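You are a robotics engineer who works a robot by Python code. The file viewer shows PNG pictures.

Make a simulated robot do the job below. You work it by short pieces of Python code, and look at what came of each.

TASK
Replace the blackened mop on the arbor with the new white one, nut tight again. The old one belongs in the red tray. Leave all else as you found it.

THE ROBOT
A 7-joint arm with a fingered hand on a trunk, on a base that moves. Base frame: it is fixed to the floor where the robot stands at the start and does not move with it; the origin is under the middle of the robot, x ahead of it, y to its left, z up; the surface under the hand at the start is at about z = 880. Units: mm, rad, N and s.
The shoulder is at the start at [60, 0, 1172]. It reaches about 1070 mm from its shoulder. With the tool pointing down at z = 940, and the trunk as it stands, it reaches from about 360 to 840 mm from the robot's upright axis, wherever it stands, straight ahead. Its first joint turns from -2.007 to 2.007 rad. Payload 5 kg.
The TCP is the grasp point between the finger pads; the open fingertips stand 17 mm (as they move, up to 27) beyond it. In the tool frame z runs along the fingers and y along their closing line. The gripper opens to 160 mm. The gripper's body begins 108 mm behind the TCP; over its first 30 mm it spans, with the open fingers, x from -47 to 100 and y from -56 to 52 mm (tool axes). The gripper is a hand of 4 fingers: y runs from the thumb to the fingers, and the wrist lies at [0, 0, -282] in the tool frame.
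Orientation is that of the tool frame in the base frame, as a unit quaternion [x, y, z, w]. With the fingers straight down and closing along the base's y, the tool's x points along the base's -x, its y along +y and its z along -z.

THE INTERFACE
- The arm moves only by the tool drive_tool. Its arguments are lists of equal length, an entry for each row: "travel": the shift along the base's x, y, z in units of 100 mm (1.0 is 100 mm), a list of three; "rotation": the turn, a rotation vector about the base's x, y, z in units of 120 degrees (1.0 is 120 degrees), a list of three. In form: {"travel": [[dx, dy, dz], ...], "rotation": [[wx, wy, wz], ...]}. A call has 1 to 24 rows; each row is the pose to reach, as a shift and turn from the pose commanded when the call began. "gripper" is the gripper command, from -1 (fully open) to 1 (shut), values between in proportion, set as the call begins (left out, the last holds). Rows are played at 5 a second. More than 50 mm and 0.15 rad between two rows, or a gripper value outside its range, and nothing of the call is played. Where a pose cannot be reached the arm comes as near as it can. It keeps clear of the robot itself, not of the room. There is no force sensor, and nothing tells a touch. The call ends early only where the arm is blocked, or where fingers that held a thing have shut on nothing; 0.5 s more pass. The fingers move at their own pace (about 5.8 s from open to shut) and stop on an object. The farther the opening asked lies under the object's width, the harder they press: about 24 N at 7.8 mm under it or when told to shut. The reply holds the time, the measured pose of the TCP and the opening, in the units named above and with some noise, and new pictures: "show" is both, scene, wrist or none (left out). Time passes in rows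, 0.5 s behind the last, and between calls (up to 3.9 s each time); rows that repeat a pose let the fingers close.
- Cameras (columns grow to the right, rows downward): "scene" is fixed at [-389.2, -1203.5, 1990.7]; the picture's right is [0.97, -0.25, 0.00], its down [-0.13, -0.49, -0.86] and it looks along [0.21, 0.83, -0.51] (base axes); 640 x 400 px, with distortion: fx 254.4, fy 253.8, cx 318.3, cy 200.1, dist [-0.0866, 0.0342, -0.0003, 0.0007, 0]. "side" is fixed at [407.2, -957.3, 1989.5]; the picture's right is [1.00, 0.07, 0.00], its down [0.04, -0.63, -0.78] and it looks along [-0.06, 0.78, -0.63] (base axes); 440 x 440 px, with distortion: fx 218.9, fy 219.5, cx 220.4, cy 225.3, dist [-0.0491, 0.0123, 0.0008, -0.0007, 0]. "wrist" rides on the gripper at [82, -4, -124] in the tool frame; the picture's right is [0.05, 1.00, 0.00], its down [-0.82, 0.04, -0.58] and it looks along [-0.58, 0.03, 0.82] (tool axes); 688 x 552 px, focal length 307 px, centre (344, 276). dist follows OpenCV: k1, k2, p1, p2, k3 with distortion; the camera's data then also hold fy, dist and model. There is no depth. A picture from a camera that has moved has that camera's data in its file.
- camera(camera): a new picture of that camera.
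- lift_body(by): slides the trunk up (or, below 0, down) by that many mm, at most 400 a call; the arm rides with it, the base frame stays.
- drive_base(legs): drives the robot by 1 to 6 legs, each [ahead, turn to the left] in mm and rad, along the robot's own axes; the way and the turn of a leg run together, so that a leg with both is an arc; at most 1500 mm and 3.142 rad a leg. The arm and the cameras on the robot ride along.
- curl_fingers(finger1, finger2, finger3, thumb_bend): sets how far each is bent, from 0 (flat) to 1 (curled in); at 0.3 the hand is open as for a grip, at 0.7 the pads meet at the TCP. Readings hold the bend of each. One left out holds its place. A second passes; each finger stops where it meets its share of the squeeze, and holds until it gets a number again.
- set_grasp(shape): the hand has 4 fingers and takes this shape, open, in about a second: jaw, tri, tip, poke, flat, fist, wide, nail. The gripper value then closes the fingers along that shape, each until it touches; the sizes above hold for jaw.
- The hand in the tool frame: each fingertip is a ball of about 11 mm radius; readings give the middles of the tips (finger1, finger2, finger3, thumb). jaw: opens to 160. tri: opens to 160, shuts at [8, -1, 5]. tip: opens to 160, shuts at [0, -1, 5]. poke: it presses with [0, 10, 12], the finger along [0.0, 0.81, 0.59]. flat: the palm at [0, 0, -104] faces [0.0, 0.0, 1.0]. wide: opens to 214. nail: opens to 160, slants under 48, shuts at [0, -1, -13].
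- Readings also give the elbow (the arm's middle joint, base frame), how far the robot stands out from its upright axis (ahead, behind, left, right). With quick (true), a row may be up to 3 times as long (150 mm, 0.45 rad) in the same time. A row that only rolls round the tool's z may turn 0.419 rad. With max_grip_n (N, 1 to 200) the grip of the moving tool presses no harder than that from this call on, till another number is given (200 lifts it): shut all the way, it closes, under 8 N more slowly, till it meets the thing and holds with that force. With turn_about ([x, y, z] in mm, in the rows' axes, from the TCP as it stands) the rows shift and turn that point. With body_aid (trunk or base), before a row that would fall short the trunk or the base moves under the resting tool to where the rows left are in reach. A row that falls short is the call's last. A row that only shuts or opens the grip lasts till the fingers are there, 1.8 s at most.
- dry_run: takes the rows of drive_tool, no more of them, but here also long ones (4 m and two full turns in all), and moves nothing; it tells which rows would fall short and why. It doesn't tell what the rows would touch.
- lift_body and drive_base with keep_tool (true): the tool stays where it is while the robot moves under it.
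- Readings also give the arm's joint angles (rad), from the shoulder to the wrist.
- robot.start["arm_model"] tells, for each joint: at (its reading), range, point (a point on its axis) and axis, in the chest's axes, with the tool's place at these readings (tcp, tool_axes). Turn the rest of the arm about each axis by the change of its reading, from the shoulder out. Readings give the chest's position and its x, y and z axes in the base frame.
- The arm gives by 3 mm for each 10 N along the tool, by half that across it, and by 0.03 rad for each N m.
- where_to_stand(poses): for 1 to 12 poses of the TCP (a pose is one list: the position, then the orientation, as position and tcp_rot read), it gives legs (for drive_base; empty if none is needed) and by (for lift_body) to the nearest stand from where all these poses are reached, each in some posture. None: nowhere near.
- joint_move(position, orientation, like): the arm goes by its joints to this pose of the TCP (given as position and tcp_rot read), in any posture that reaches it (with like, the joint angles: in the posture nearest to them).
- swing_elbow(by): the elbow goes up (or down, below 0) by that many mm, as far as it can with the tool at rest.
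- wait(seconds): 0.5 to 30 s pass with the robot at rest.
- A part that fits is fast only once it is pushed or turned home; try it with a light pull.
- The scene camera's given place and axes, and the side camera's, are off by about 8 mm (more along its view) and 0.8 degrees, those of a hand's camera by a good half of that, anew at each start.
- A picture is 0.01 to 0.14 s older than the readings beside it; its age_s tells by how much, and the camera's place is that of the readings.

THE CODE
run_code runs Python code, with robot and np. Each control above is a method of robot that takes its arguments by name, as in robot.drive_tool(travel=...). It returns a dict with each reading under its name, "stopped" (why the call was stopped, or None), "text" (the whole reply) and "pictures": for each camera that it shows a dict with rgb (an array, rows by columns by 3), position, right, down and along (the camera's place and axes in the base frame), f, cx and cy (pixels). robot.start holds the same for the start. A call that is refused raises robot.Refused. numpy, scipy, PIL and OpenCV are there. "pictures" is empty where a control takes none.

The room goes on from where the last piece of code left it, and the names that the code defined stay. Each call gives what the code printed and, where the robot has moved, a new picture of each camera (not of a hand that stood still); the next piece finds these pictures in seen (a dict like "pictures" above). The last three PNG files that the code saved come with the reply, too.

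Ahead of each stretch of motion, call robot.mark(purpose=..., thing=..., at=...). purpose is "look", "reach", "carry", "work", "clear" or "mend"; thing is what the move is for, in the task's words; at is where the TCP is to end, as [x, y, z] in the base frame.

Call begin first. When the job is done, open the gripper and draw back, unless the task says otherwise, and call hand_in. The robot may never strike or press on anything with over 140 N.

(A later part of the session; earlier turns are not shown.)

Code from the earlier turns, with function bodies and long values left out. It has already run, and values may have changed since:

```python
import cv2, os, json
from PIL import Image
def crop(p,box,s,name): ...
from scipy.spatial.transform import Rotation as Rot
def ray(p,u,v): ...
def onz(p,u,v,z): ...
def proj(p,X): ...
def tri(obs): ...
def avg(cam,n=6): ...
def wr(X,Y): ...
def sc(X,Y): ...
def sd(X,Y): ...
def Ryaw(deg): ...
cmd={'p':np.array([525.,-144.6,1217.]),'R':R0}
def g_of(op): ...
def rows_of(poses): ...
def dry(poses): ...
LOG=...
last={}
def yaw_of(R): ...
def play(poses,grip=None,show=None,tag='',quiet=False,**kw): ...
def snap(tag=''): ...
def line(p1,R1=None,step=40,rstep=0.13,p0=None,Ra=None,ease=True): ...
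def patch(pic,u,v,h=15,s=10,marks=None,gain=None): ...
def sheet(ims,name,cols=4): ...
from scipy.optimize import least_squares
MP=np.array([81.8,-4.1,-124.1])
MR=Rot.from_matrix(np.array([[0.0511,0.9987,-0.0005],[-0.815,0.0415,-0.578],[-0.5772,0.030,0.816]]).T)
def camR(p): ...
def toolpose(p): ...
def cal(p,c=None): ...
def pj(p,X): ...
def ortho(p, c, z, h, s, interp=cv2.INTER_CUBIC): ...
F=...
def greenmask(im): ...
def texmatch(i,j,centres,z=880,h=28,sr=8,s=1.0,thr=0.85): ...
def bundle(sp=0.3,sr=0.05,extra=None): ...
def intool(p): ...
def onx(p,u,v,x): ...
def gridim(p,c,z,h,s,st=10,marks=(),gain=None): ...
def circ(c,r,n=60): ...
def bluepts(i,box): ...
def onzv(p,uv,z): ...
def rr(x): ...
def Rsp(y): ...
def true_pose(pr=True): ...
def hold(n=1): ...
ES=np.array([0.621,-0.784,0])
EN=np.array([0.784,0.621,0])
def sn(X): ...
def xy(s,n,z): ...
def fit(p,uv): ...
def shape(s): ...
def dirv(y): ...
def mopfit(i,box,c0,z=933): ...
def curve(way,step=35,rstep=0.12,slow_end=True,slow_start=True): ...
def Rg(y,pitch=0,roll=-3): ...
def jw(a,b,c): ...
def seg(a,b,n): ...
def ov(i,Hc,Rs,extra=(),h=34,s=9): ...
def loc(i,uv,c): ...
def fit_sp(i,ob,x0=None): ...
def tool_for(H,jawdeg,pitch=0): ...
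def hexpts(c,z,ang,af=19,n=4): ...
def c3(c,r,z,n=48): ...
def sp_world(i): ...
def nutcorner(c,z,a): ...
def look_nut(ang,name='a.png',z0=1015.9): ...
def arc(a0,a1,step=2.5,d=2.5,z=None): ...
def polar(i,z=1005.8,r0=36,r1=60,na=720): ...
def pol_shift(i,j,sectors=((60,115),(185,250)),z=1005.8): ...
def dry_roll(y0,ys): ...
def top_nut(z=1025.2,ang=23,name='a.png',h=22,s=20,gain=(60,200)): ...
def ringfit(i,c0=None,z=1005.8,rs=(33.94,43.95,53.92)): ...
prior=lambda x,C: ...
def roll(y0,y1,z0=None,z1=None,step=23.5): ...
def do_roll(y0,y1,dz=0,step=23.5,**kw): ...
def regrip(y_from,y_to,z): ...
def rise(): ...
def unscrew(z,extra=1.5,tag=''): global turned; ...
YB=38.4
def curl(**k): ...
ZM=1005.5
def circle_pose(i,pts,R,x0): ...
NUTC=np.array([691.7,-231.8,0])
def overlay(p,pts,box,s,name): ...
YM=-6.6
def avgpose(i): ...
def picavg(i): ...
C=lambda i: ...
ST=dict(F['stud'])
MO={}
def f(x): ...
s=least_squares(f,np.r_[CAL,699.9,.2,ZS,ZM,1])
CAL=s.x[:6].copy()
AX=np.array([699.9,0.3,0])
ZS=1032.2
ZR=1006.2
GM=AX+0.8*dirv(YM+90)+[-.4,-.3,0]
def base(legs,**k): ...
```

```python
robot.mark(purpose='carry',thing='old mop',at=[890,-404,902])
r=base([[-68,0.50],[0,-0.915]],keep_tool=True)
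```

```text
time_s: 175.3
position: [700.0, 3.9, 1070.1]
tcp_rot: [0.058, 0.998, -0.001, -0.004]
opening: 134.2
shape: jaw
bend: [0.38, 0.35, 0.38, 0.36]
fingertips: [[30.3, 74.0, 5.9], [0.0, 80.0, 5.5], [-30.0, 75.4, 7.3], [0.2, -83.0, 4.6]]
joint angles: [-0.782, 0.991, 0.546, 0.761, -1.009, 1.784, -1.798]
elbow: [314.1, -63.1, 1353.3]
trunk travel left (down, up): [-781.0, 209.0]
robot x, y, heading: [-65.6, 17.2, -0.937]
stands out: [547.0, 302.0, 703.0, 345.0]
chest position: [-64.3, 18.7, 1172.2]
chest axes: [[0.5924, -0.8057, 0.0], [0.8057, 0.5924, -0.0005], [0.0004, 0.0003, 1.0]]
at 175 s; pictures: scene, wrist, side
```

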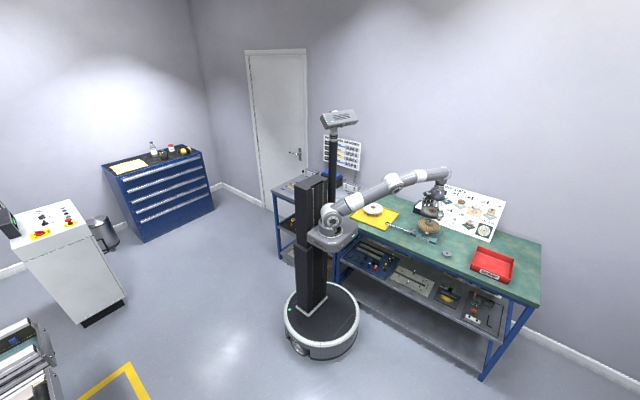

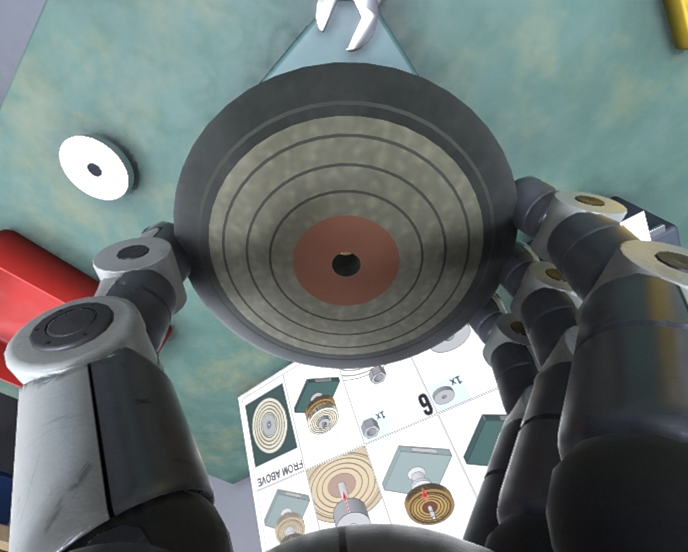

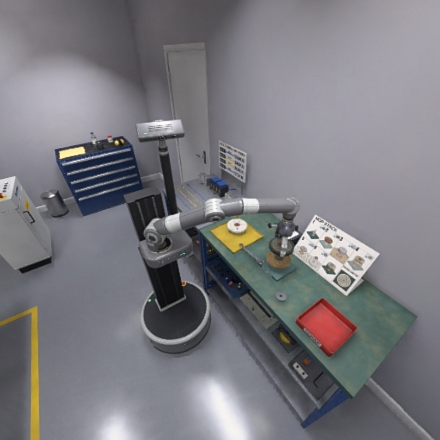

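```python
r=base([[320,0]])
RT_=np.array([890.5,-404,0])
if not r['stopped']:
    dry([(RT_+[0,0,990],Ryaw(YM)),(RT_+[0,0,900],Ryaw(YM))])
    rows=curve([(RT_+[0,25,1035],Ryaw(YM)),(RT_+[0,0,975],Ryaw(YM))],step=30)
    play(rows,show='wrist',tag='over red');true_pose();print(last['fingertips'])
    i=len(LOG)-1;tp,tR=avgpose(i)
    foot=[tp+tR.apply([x_,y_,0]) for x_,y_ in[(44,101),(-44,101),(15,-106),(-15,-106)]]
    gridim(C(i),RT_,934,170,3,st=20,marks=circ(tp,74)+[q_ for f_ in foot for q_ in circ(f_,1,8)]).save('a.png')
```

```text
time_s: 177.7
position: [890.5, -256.7, 1070.9]
tcp_rot: [0.058, 0.998, -0.001, -0.004]
opening: 134.2
shape: jaw
bend: [0.38, 0.35, 0.38, 0.36]
fingertips: [[30.3, 74.0, 5.9], [0.0, 80.0, 5.5], [-30.0, 75.4, 7.3], [0.2, -83.0, 4.6]]
joint angles: [-0.782, 0.991, 0.546, 0.761, -1.007, 1.782, -1.798]
elbow: [504.2, -322.1, 1355.5]
trunk travel left (down, up): [-781.0, 209.0]
robot x, y, heading: [122.7, -242.8, -0.941]
stands out: [548.0, 302.0, 703.0, 345.0]
chest position: [125.5, -240.7, 1172.0]
chest axes: [[0.5918, -0.8061, -0.0006], [0.8061, 0.5918, -0.0004], [0.0007, -0.0002, 1.0]]
every row is in reach
fingertips at the last pose, as now bent (base frame): [[869.0, -326.0, 894.0], [900.0, -324.0, 894.0], [929.0, -333.0, 893.0], [881.0, -486.0, 896.0]]
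over red t 180.0 pos [889.7, -404.7, 974.1] dp [-0.8 -0.7 -0.9] dR [-0.13 -0.22 -0.05] open 134.2 q [-0.565, 1.079, 0.534, 0.855, -0.942, 1.552, -1.873]
LOG 60 over red
  cam-pose [ 889.99 -404.77  973.72] dp [-0.51 -0.77 -1.28] dR [-0.2  -0.07  0.07]
[[30.3, 74.0, 5.9], [0.0, 80.0, 5.5], [-30.0, 75.4, 7.3], [0.2, -83.0, 4.6]]
at 180 s; pictures: scene, wrist, side, a.png
```

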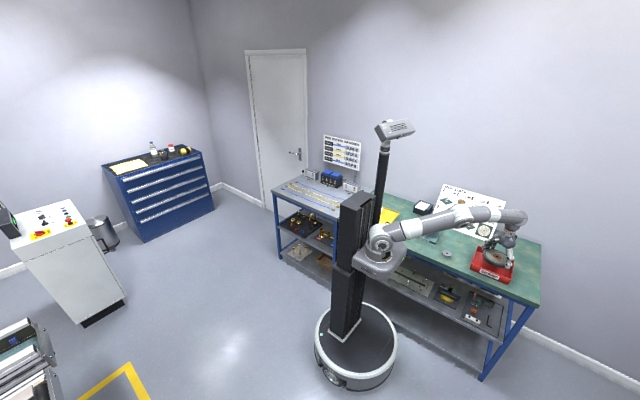

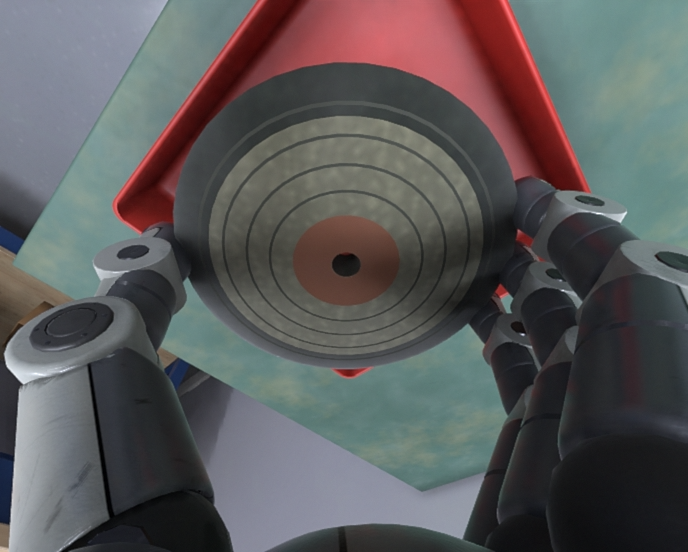

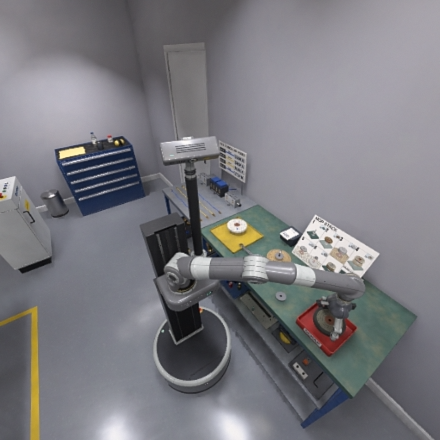

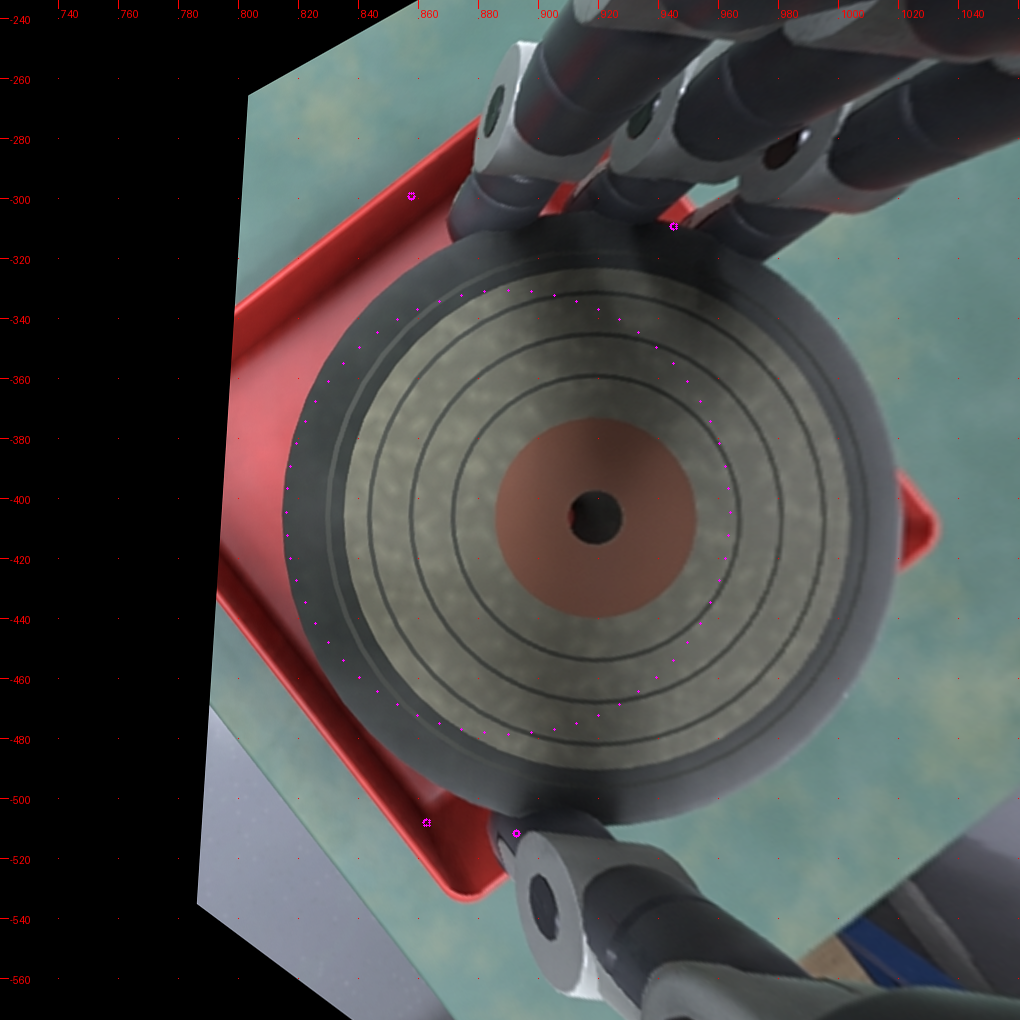

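```python
play([(RT_+[0,1,z],cmd['R']) for z in(967,952,936,921,910,904,901)],show='wrist',tag='in red');true_pose();print(last['fingertips'])
sheet([patch(L['pic'],344,230,h=200,s=2,marks=[]) for L in LOG[-2:]],'a.png',2)
```

```text
in red t 181.6 pos [891.8, -402.6, 901.9] dp [1.3 0.4 0.9] dR [-0.13 -0.22 -0.05] open 134.2 q [-0.564, 1.161, 0.527, 0.892, -0.923, 1.412, -1.798]
LOG 61 in red
  cam-pose [ 891.22 -402.14  901.19] dp [0.72 0.86 0.19] dR [-0.05 -0.13  0.07]
[[30.3, 74.0, 5.9], [0.0, 80.0, 5.5], [-30.4, 74.8, 5.6], [0.2, -83.0, 4.6]]
at 182 s; pictures: scene, wrist, side, a.png
```

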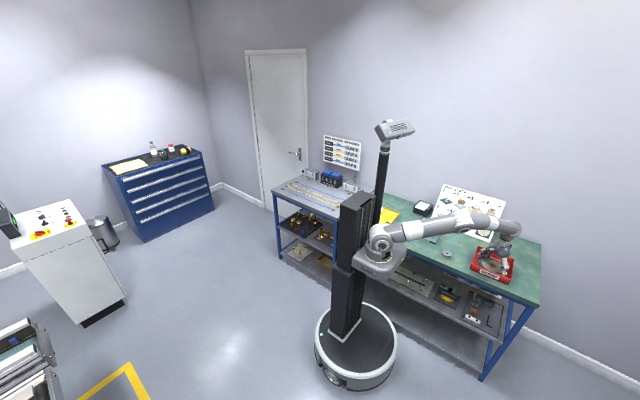

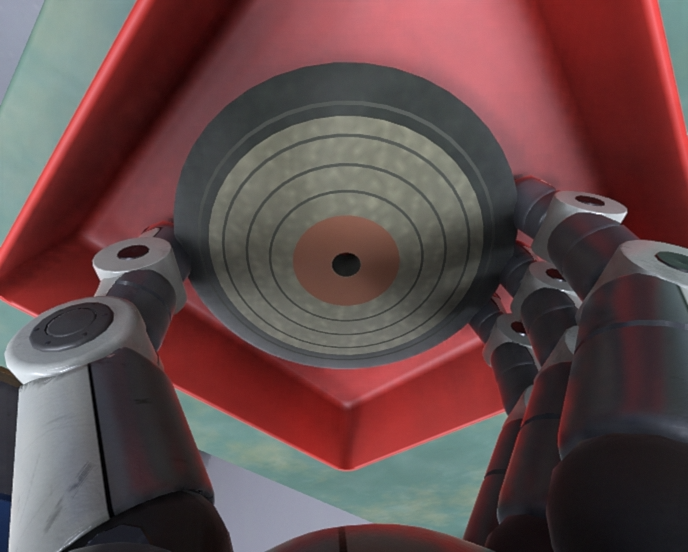

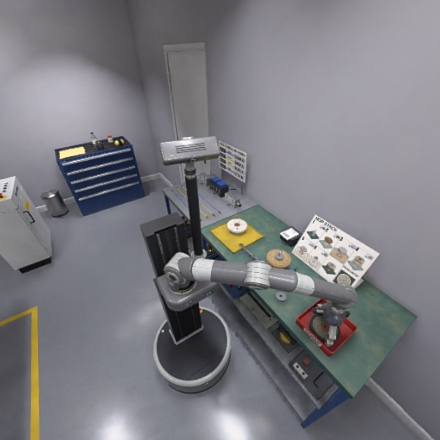

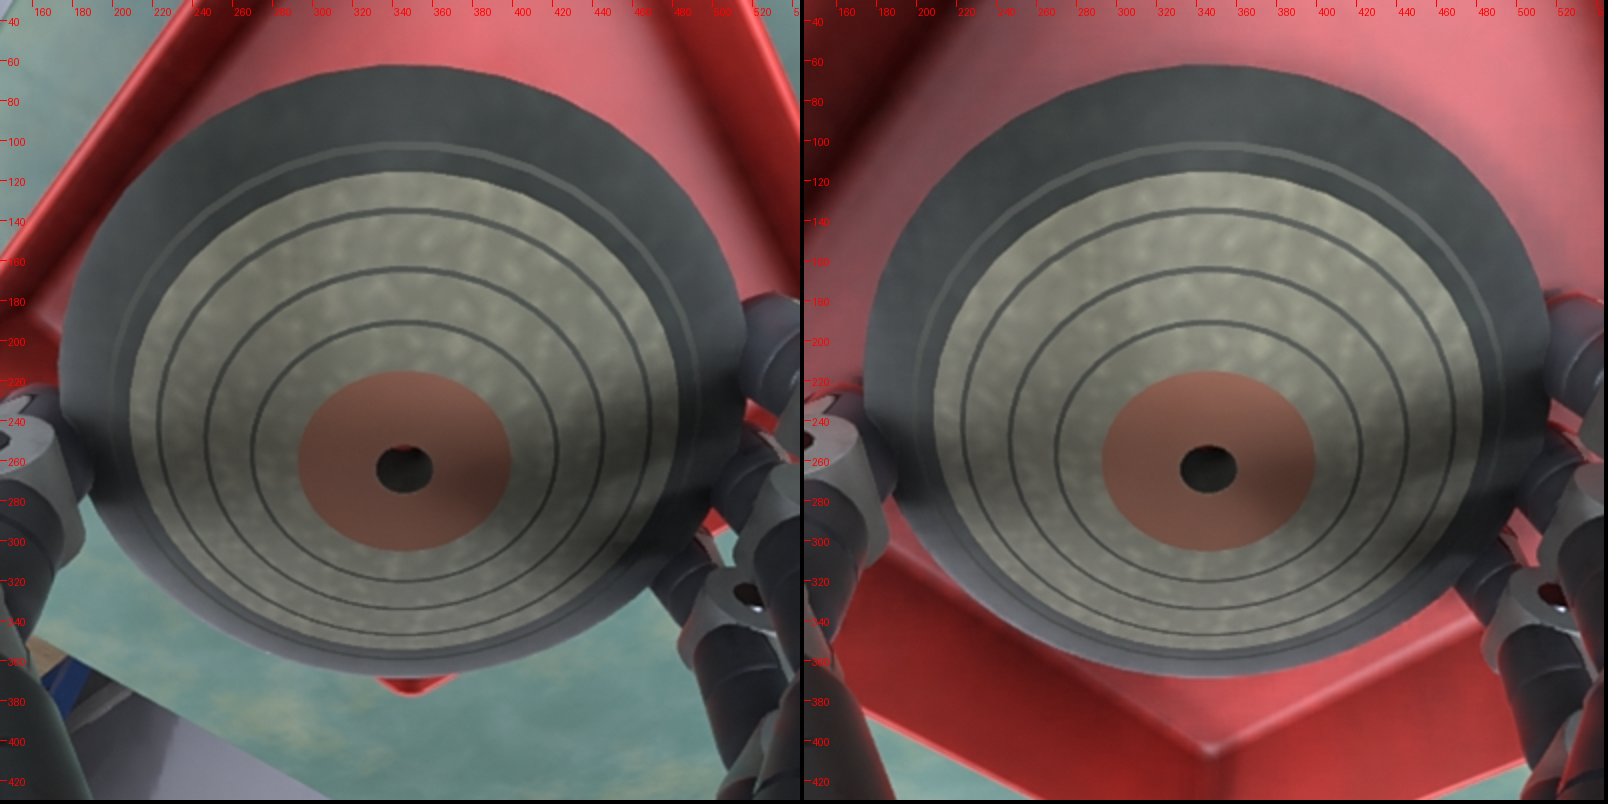

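```python
robot.mark(purpose='clear',thing='old mop',at=[800,-250,1075])
play(hold(),grip=g_of(156),max_grip_n=200,tag='let go');print(last['fingertips'])
rows=[(RT_+[0,1,z],cmd['R']) for z in(908,925,950,975)]
play(rows,show='wrist',tag='above red')
ps=[[433,354,928,*Ryaw(10).as_quat()],[700,0,1070,*Ryaw(YM).as_quat()],[691,-231,881,*Ryaw(YB).as_quat()],[511,111,906,*Ryaw(-50).as_quat()],[351,295,902,*Ryaw(-51).as_quat()],[310,200,902,*Ryaw(-51).as_quat()]]
print(robot.where_to_stand(poses=ps)['text'])
```

```text
let go t 183.1 pos [891.1, -402.9, 901.0] dp [0.6 0.1 0. ] dR [-0.13 -0.22 -0.05] open 156.5 q [-0.562, 1.159, 0.527, 0.897, -0.923, 1.408, -1.796]
[[29.7, 87.8, 7.2], [0.5, 87.8, 6.0], [-29.8, 87.7, 5.4], [0.1, -89.9, 5.1]]
above red t 184.4 pos [890.5, -403.1, 975.2] dp [ 0.  -0.1  0.2] dR [-0.13 -0.22 -0.05] open 155.0 q [-0.557, 1.075, 0.557, 0.866, -0.962, 1.552, -1.862]
LOG 62 above red
legs: []
by: 0.0
at 184 s; pictures: scene, wrist, side
```

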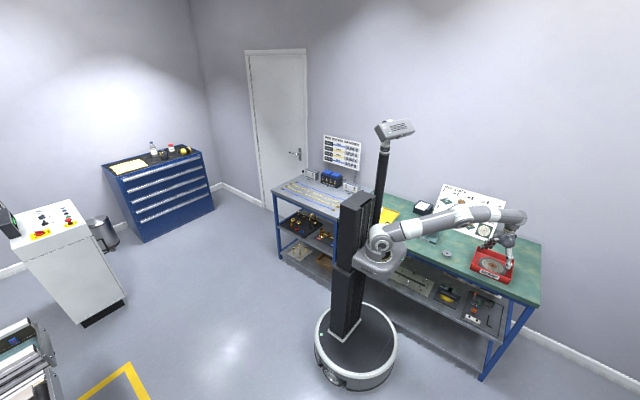

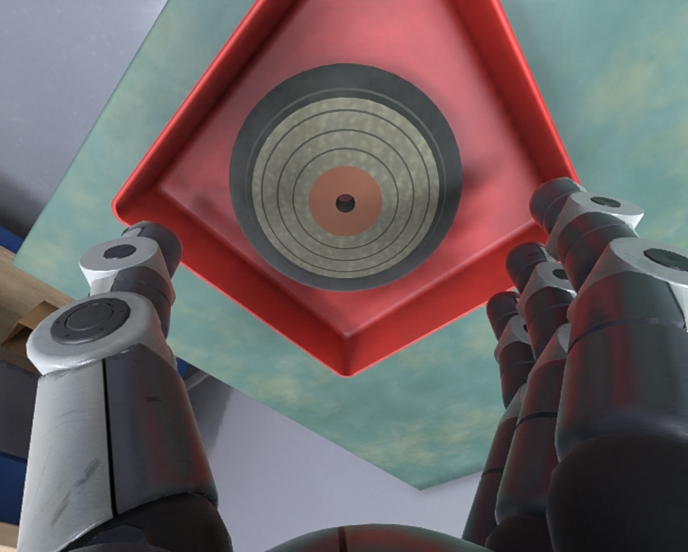

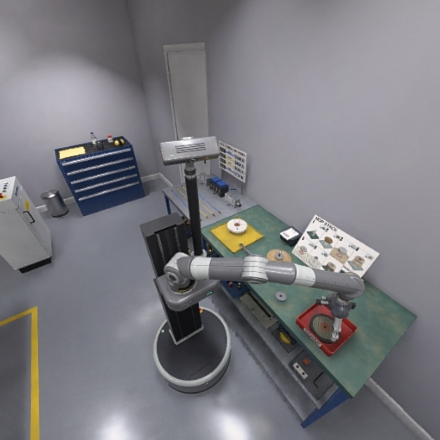

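```python
NM=np.array([434.5,353.5,0])
robot.mark(purpose='reach',thing='new mop',at=(NM+[0,0,929]).tolist())
B=np.array([124,-242,0])
play(curve([([870,-399,1030],Ryaw(-18)),(B+668*dirv(-11.9)+[0,0,1080],Ryaw(-41.5))],step=35),grip=-1,tag='raised')
r=base([[0,1.30]])
print(yaw_of(cmd['R']))
```

```text
raised t 186.5 pos [777.2, -379.3, 1079.9] dp [-0.4  0.4 -0.1] dR [-0.04 -0.11  0.13] open 159.4 q [-0.429, 0.635, 0.557, 1.388, -0.756, 1.435, -1.178]
time_s: 190.1
position: [428.1, 352.4, 1079.3]
tcp_rot: [-0.288, 0.958, -0.001, 0.001]
opening: 159.4
shape: jaw
bend: [0.3, 0.3, 0.3, 0.3]
fingertips: [[29.5, 91.0, 6.5], [-0.3, 91.8, 5.8], [-30.0, 90.6, 6.2], [-0.6, -93.5, 4.3]]
joint angles: [-0.429, 0.635, 0.555, 1.388, -0.756, 1.438, -1.182]
elbow: [345.2, -19.6, 1462.9]
trunk travel left (down, up): [-781.0, 209.0]
robot x, y, heading: [124.5, -240.3, 0.37]
stands out: [562.0, 302.0, 552.0, 345.0]
chest position: [126.0, -241.3, 1171.2]
chest axes: [[0.932, 0.3624, -0.0002], [-0.3624, 0.932, 0.0], [0.0002, 0.0, 1.0]]
33.4644159834939
at 190 s; pictures: scene, wrist, side
```

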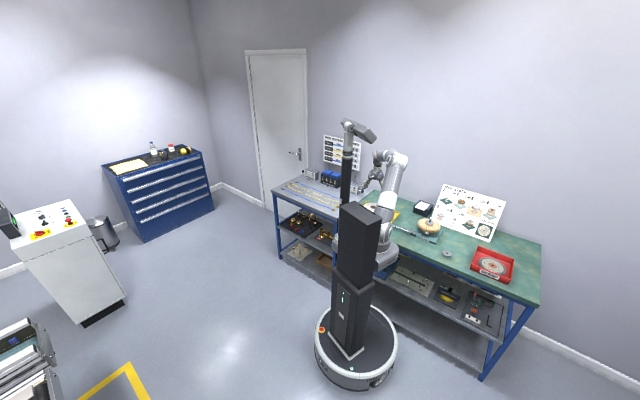

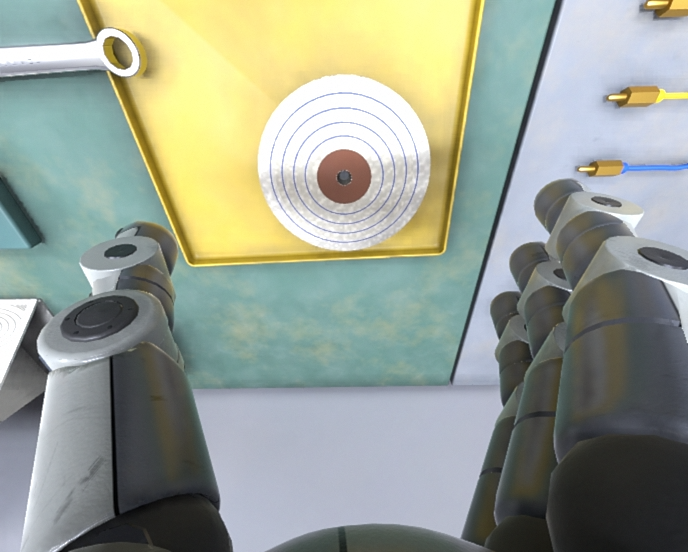

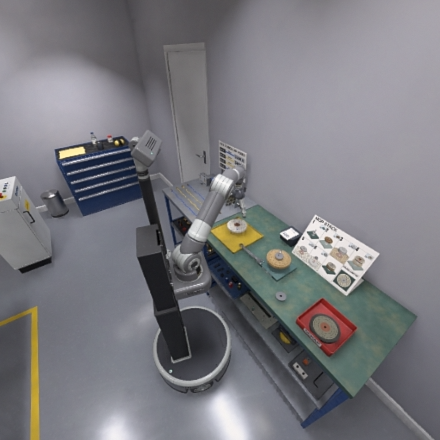

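```python
snap('over new')
RS_=np.array([33.94,43.95,53.92,63.91])
def mop_pose(p,i,c0,tilt=False):
    a=LOG[i]['pic']['rgb'].astype(int);m=(a[...,2]-a[...,0]>28)&(a[...,2]>120)&(a[...,2]-a[...,1]>15)
    ys,xs=np.nonzero(m);b=np.c_[xs,ys]+.5
    r=np.linalg.norm(onzv(p,b,c0[2])[:,:2]-c0[:2],axis=1);b=b[(r>27)&(r<70)]
    d=np.outer((b[:,0]-p['cx'])/p['f'],p['right'])+np.outer((b[:,1]-p['cy'])/p['f'],p['down'])+p['along']
    def f(x):
        n=np.array([x[3],x[4],1]) if tilt else np.array([0,0,1.])
        X=p['position']+d*(((x[:3]-p['position'])@n)/(d@n))[:,None]
        e=np.linalg.norm(X-x[:3],axis=1)[:,None]-RS_;return e[np.arange(len(X)),np.abs(e).argmin(1)]
    best=min((least_squares(f,np.r_[np.array(c0)+[dx,dy,0],[0,0] if tilt else []],loss='cauchy',f_scale=.5,x_scale=[1,1,1]+([.01,.01] if tilt else [])) for dx in(-3,0,3) for dy in(-3,0,3)),key=lambda s:s.cost)
    print('mop',best.x[:3],np.degrees(best.x[3:]),len(b),round(best.cost/len(b),3));return best.x
i=len(LOG)-1;m=mop_pose(C(i),i,np.array([434,353,932.]))
YN=33.4
play(line(np.r_[m[:2],0]+0.8*dirv(YN+90)+[0,0,972],Ryaw(YN),step=32),show='wrist',tag='near new');true_pose()
i=len(LOG)-1;m=mop_pose(C(i),i,m);mop_pose(intool(LOG[i]['pic']),i,np.array([0,0,40.]))
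```

```text
LOG 63 over new
mop [436.24 355.93 931.4 ] [] 1107 0.051
near new t 191.5 pos [435.3, 354.6, 972.0] dp [-0.5 -2.   0. ] dR [ 0.   -0.   -0.05] open 159.4 q [-0.442, 0.766, 0.522, 1.459, -0.749, 1.208, -1.058]
LOG 64 near new
  cam-pose [435.48 356.11 972.26] dp [-0.32 -0.49  0.26] dR [-0.2  -0.11 -0.  ]
mop [436.19 355.36 932.34] [] 3623 0.05
mop [-0.68 -0.31 39.8 ] [] 3623 0.05
at 191 s; pictures: scene, wrist, side
```

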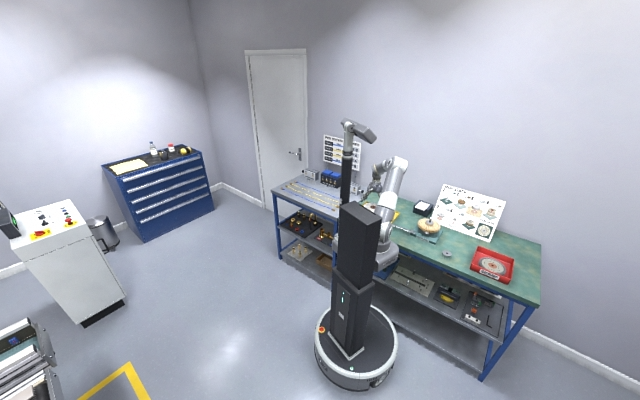

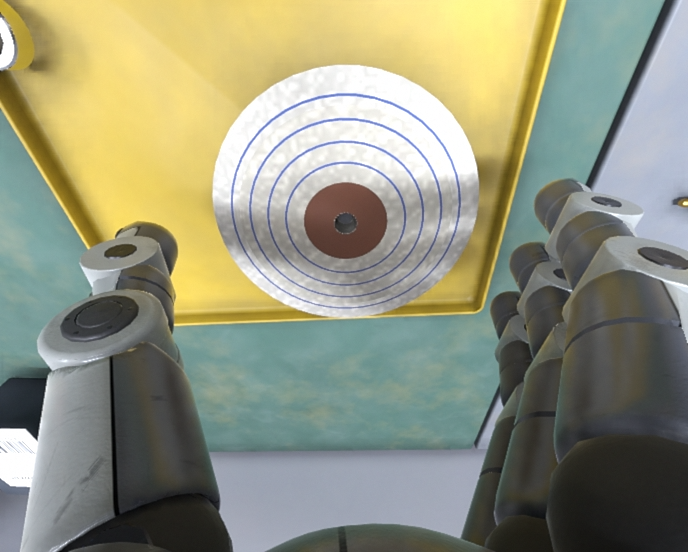

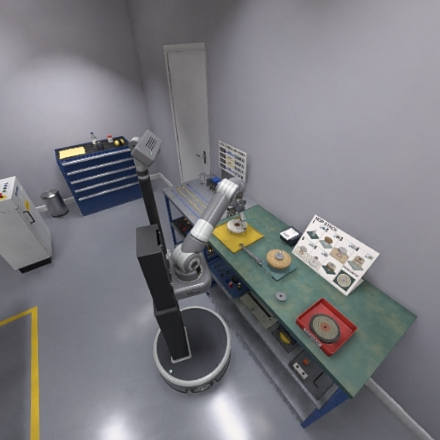

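```python
GN=cmd['p']*[1,1,0]+0.6*dirv(YN)+0.5*dirv(YN+90)
play([(GN+[0,0,z],cmd['R']) for z in(965,953,941,931,927)],tag='around new')
play(hold(5),grip=1,max_grip_n=20,show='wrist',tag='new grip');print(last['fingertips'])
i=len(LOG)-1;mop_pose(intool(LOG[i]['pic']),i,np.array([0,0,-5.]),True)
robot.mark(purpose='carry',thing='new mop',at=(GM+[0,0,1001]).tolist())
rows=curve([(GN+[0,0,965],None),(GN+[25,-35,1040],Ryaw(27)),([600,130,1082],Ryaw(5)),(GM+[0,0,1070],Ryaw(YM))],step=32)
play(rows,show='wrist',tag='new over arbor');true_pose();print(last['fingertips'])
i=len(LOG)-1;mh=mop_pose(intool(LOG[i]['pic']),i,np.array([0,0,-5.]),True)
sheet([Image.fromarray(LOG[k]['pic']['rgb']) for k in(59,i)],'a.png',2)
```

```text
around new t 192.9 pos [436.8, 356.5, 927.9] dp [ 0.8 -0.8  0.9] dR [-0.11 -0.03  0.06] open 159.4 q [-0.454, 0.831, 0.501, 1.475, -0.754, 1.117, -1.007]
new grip t 195.4 pos [435.3, 357.4, 925.8] dp [-0.7  0.1 -1.2] dR [-0.11 -0.03  0.06] open 133.9 q [-0.454, 0.831, 0.501, 1.473, -0.754, 1.117, -1.007]
LOG 65 new grip
[[30.6, 73.1, 6.1], [0.1, 79.4, 7.5], [-30.8, 73.6, 6.5], [-0.3, -85.8, 3.8]]
mop [ 0.67 -1.99 -5.85] [-0.42 -0.01] 5615 0.053
new over arbor t 199.8 pos [698.4, 0.0, 1069.0] dp [-1.2 -0.8 -1. ] dR [ 0.21 -0.36  0.29] open 133.8 q [0.227, 0.45, 0.333, 1.644, -0.511, 1.258, -1.286]
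LOG 66 new over arbor
  cam-pose [ 698.71    0.07 1069.65] dp [-0.88 -0.72 -0.35] dR [ 0.16 -0.26  0.32]
[[30.6, 73.1, 6.1], [0.1, 79.4, 7.5], [-30.8, 73.6, 6.5], [-0.3, -85.8, 3.8]]
mop [ 0.65 -1.99 -5.83] [-0.33 -0.03] 5734 0.054
at 200 s; pictures: scene, wrist, side, a.png
```

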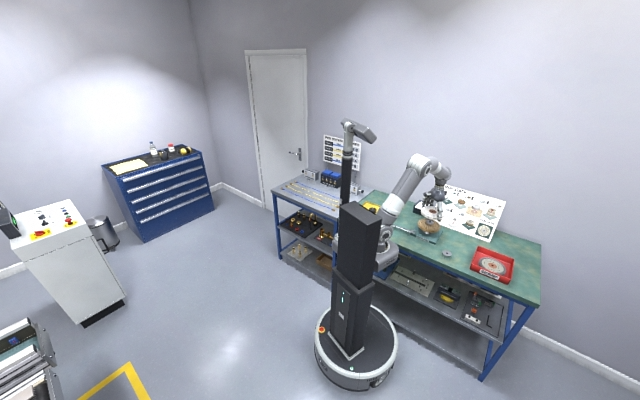

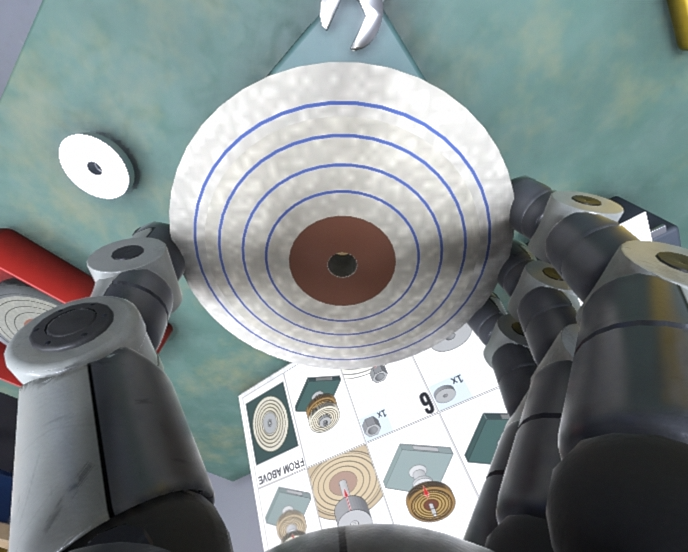

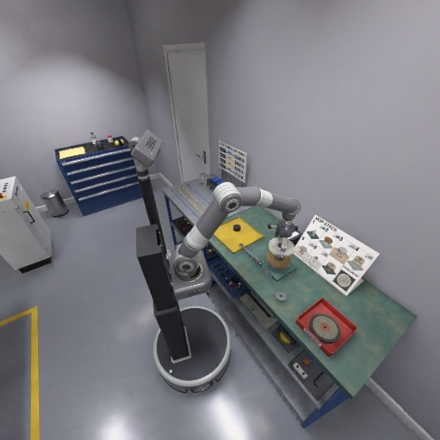

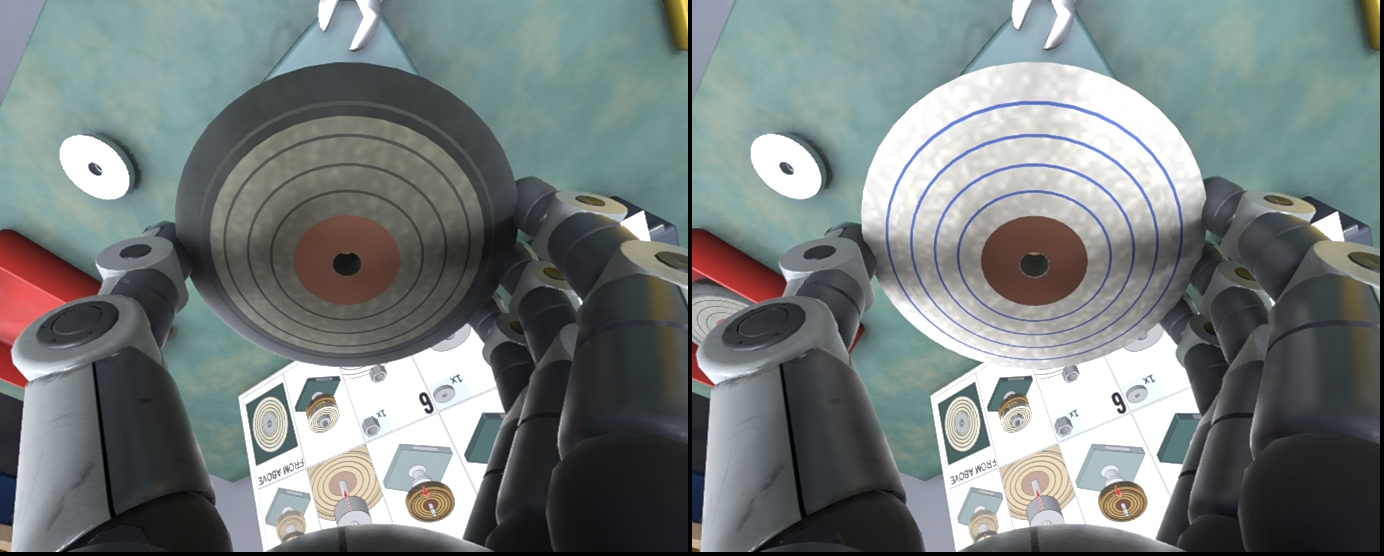

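```python
def relpose(i,j):
    pi=C(i);pj0=C(j);obs=[]
    for t in texmatch(i,j,[(x,y) for x in range(500,950,25) for y in range(-350,300,25)],z=881.5,h=20): obs.append((onz(cal(LOG[i]['pic']),*t[2],881.5),t[2],t[3]))
    X=[onz(pi,*o[1],881.5) for o in obs];U=[o[2] for o in obs]
    a=cv2.cvtColor(LOG[i]['pic']['rgb'],cv2.COLOR_RGB2GRAY);b=cv2.cvtColor(LOG[j]['pic']['rgb'],cv2.COLOR_RGB2GRAY)
    P0_=np.array([1079.1,-201.5,884.5]);up=EN*0.42+np.array([0,0,.907]);nn=np.cross(ES,up)
    mask=np.zeros_like(a);mask[385:520,262:445]=255
    pts=cv2.goodFeaturesToTrack(a,40,0.03,8,mask=mask)[:,0]
    Xs=[]
    for u in pts:
        o,d=ray(pi,*(u+.5));Xs.append(o+d*((P0_-o)@nn)/(d@nn))
    g=(pj(pj0,Xs)-.5).astype(np.float32)
    q_,st,er=cv2.calcOpticalFlowPyrLK(a,b,pts,g.copy(),winSize=(15,15),maxLevel=1,flags=cv2.OPTFLOW_USE_INITIAL_FLOW)
    for k in range(len(pts)):
        if st[k]: X.append(Xs[k]);U.append(q_[k]+.5)
    X=np.array(X);U=np.array(U);tp,tR=avgpose(j)
    def mk(x):
        R=Rot.from_rotvec(np.radians(x[3:]))*tR;p=dict(LOG[j]['pic']);p['position']=tp+x[:3]+R.apply(MP);p['right'],p['down'],p['along']=(R*MR).as_matrix().T;return cal(p)
    s=least_squares(lambda x:(pj(mk(x),X)-U).ravel(),np.zeros(6),loss='soft_l1',f_scale=.3)
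    print(i,j,'n',len(obs),len(X),'correction to read pose',s.x,'rms',np.sqrt(np.mean(s.fun**2)).round(2));return tp+s.x[:3]
for k in(59,58,57,56): print(relpose(k,66))
```

```text
code8:19: RuntimeWarning: invalid value encountered in divide
  a=a.astype(np.float32);g=(a[...,0]-a[...,2])/a[...,1]; return cv2.GaussianBlur(g,(0,0),1.2*s)
59 66 n 25 65 correction to read pose [ 0.77  0.21  0.6  -0.04  0.1  -0.06] rms 0.11
[ 699.33    0.25 1069.92]
58 66 n 16 56 correction to read pose [ 1.99 -0.08  0.33 -0.08  0.36 -0.01] rms 11.19
[ 700.54   -0.05 1069.65]
57 66 n 11 51 correction to read pose [ 1.75  0.76 -0.7  -0.22  0.4  -0.08] rms 12.23
[ 700.3     0.79 1068.62]
56 66 n 21 61 correction to read pose [-0.    0.02  0.01 -0.07  0.23 -0.08] rms 4.35
[ 698.55    0.06 1069.33]
at 200 s; pictures: none, as the robot has not moved
```

```python
GI=GM+[1.5,2.0,0]
robot.mark(purpose='carry',thing='new mop',at=(GI+[0,0,1000]).tolist())
play([(GI+[0,0,z],cmd['R']) for z in(1064,1056,1051,1047,1044,1041,1038)],show='wrist',tag='entering');tp,_=true_pose();print(last['fingertips'])
i=len(LOG)-1;mh=mop_pose(intool(LOG[i]['pic']),i,np.array([0,0,-5.]),True)
if (tp[2]+last['position'][2])/2<1040 and mh[2]>-7:
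    play([(GI+[0,0,z],cmd['R']) for z in(1033,1025,1016,1008,1003,1000,998.5)],show='wrist',tag='seated');true_pose();print(last['fingertips'])
    i=len(LOG)-1;mop_pose(intool(LOG[i]['pic']),i,np.array([0,0,-5.]),True);mop_pose(C(i),i,AX+[0,0,ZR],True)
```

```text
entering t 201.6 pos [702.0, 3.1, 1037.9] dp [ 0.9  0.3 -0.1] dR [ 0.09 -0.35  0.29] open 133.6 q [0.216, 0.492, 0.326, 1.665, -0.506, 1.183, -1.246]
LOG 67 entering
  cam-pose [ 701.49    3.67 1037.91] dp [ 0.4   0.88 -0.09] dR [ 0.07 -0.29  0.32]
[[30.6, 73.1, 6.1], [0.1, 79.4, 7.5], [-30.8, 73.6, 6.5], [-0.3, -85.8, 3.8]]
mop [ 0.65 -2.03 -5.87] [-0.11 -0.03] 5809 0.053
seated t 203.1 pos [701.0, 2.0, 1000.5] dp [-0.1 -0.8  2. ] dR [ 0.09 -0.35  0.29] open 133.4 q [0.209, 0.541, 0.318, 1.698, -0.497, 1.087, -1.197]
LOG 68 seated
  cam-pose [701.24   2.56 999.14] dp [ 0.14 -0.23  0.64] dR [ 0.04 -0.31  0.35]
[[30.6, 73.1, 6.1], [0.1, 79.4, 7.5], [-30.8, 73.6, 6.5], [-0.3, -85.8, 3.8]]
mop [ 0.57 -2.17 -6.36] [0.41 0.17] 5931 0.053
mop [ 700.28    0.18 1006.17] [ 0.06 -0.27] 5931 0.053
at 203 s; pictures: scene, wrist, side
```

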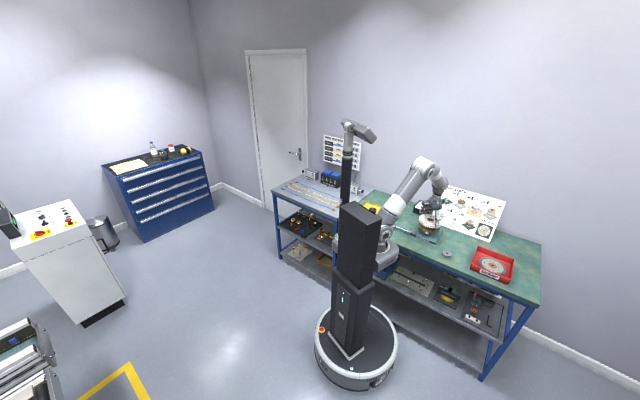

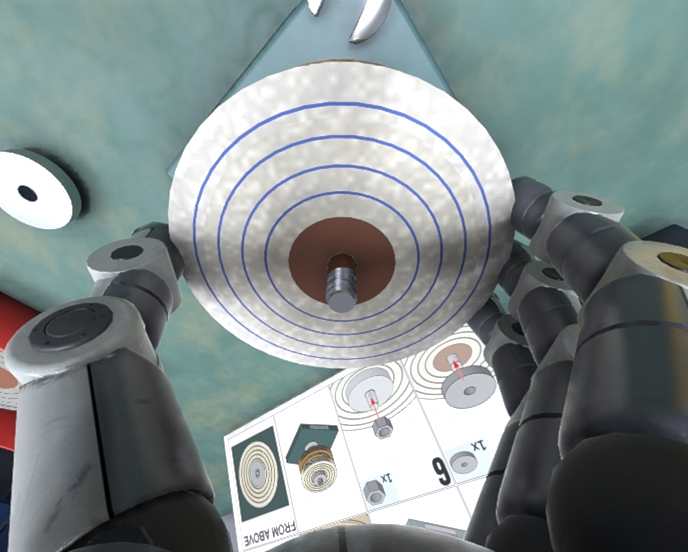

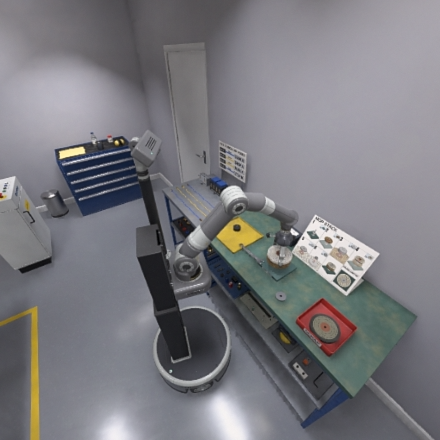

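```python
robot.mark(purpose='clear',thing='new mop',at=(GI+[0,0,1060]).tolist())
play(hold(),grip=-1,max_grip_n=200,tag='let go')
cmd['R']=Rot.from_rotvec(np.radians([0.03,-0.2,0.15]))*cmd['R']
RFJ=Ryaw(YM)*Rot.from_euler('x',-1.5,degrees=True)
FPJ=NUTC+1.0*dirv(YM+90)
robot.mark(purpose='reach',thing='flange washer',at=(FPJ+[0,0,903.5]).tolist())
play([(GI+[0,0,z],Ryaw(YM)) for z in(1008,1028,1052)],tag='up',show='wrist')
rows=curve([([700,-50,1066],None),([695,-200,1045],RFJ),(FPJ+[0,0,985],None),(FPJ+[0,0,935],None)],step=30,slow_start=False)
play(rows,grip=g_of(76),show='wrist',tag='over flange2');true_pose();print(last['fingertips'])
i=len(LOG)-1;gridim(C(i),NUTC,900.5,45,8,marks=circ(NUTC,30)+circ(NUTC,6.5,12)).save('a.png')
```

```text
let go t 204.4 pos [702.1, 2.2, 999.3] dp [ 1.  -0.6  0.8] dR [ 0.21 -0.36  0.29] open 159.5 q [0.209, 0.543, 0.318, 1.7, -0.496, 1.084, -1.197]
up t 205.4 pos [701.5, 1.2, 1051.6] dp [ 0.4 -1.6 -0.4] dR [ 0.35  0.09 -0.17] open 159.9 q [0.22, 0.48, 0.326, 1.646, -0.504, 1.227, -1.265]
LOG 69 up
over flange2 t 208.1 pos [691.3, -229.8, 935.7] dp [-0.5  1.   0.7] dR [ 0.11  0.08 -0.05] open 76.1 q [0.588, 0.522, 0.218, 1.92, -0.34, 0.829, -1.607]
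LOG 70 over flange2
  cam-pose [ 693.33 -231.63  934.76] dp [ 1.51 -0.83 -0.24] dR [-0.02 -0.01  0.08]
[[30.3, 48.2, 6.9], [0.7, 47.9, 7.3], [-29.8, 47.9, 6.9], [-0.2, -51.4, 4.2]]
at 208 s; pictures: scene, wrist, side, a.png
```

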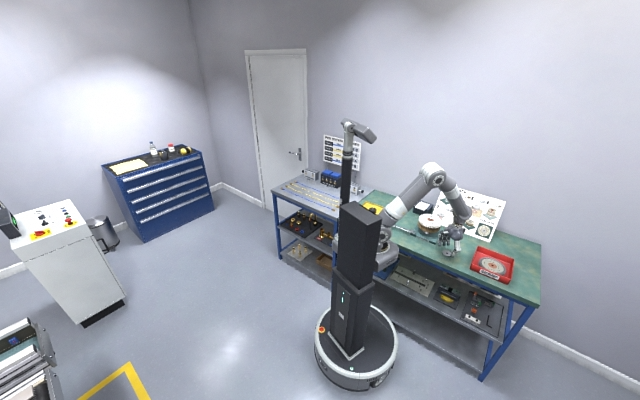

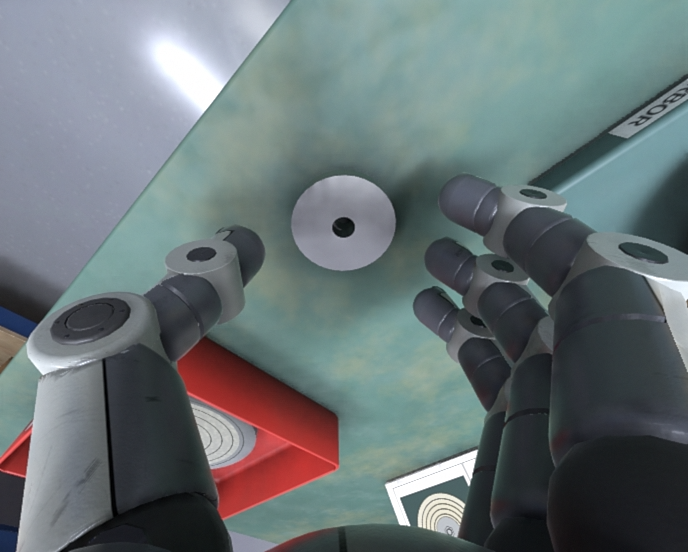

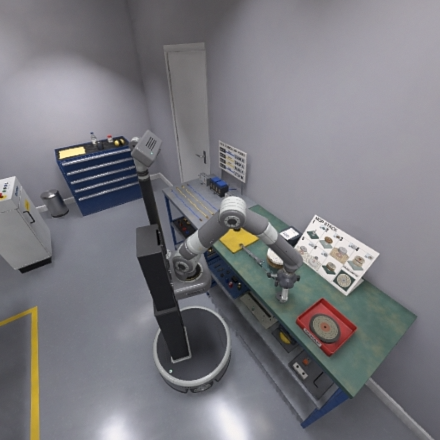

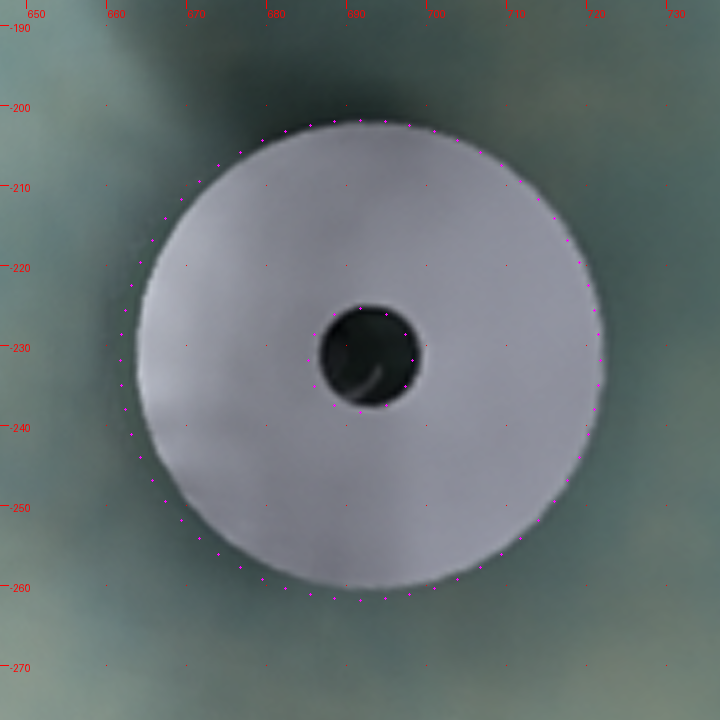

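```python
FPJ=np.array([692.7,-231.3,0])+1.0*dirv(YM+90)
play([(FPJ+[0,0,z],RFJ) for z in(929,918,908,903,902)],grip=g_of(68),tag='around flange');true_pose()
play(hold(5),grip=1,max_grip_n=18,show='wrist',tag='flange grip');true_pose();print(last['fingertips'])
robot.mark(purpose='carry',thing='flange washer',at=(AX+[0,0,1022]).tolist())
play([(FPJ+[0,0,z],RFJ) for z in(906,914,922)],show='wrist',tag='flange up');print(last['fingertips'])
sheet([patch(L['pic'],344,255,h=90,s=5,marks=[]) for L in LOG[-2:]],'a.png',2)
```

```text
around flange t 209.3 pos [693.9, -231.0, 900.1] dp [ 1.1 -0.7 -1.9] dR [ 0.11 -0.03 -0.05] open 67.1 q [0.578, 0.588, 0.206, 1.92, -0.339, 0.75, -1.571]
  cam-pose [ 694.2  -232.46  899.91] dp [ 1.39 -2.16 -2.09] dR [0.09 0.09 0.1 ]
flange grip t 212.5 pos [693.8, -230.9, 900.1] dp [ 1.  -0.6 -1.9] dR [ 0.11 -0.03 -0.05] open 41.8 q [0.578, 0.588, 0.206, 1.922, -0.337, 0.749, -1.573]
LOG 71 flange grip
  cam-pose [ 694.16 -232.3   899.95] dp [ 1.35 -1.99 -2.05] dR [0.11 0.07 0.11]
[[29.3, 21.1, 5.9], [-0.1, 36.7, 5.2], [-30.8, 19.2, 6.8], [-0.2, -39.5, 4.6]]
flange up t 213.5 pos [694.2, -230.5, 923.2] dp [ 1.4 -0.2  1.2] dR [ 0.11 -0.03 -0.05] open 41.8 q [0.585, 0.546, 0.215, 1.922, -0.34, 0.798, -1.592]
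LOG 72 flange up
[[29.3, 21.1, 5.9], [-0.1, 36.7, 5.2], [-30.8, 19.2, 6.8], [-0.2, -39.5, 4.6]]
at 213 s; pictures: scene, wrist, side, a.png
```

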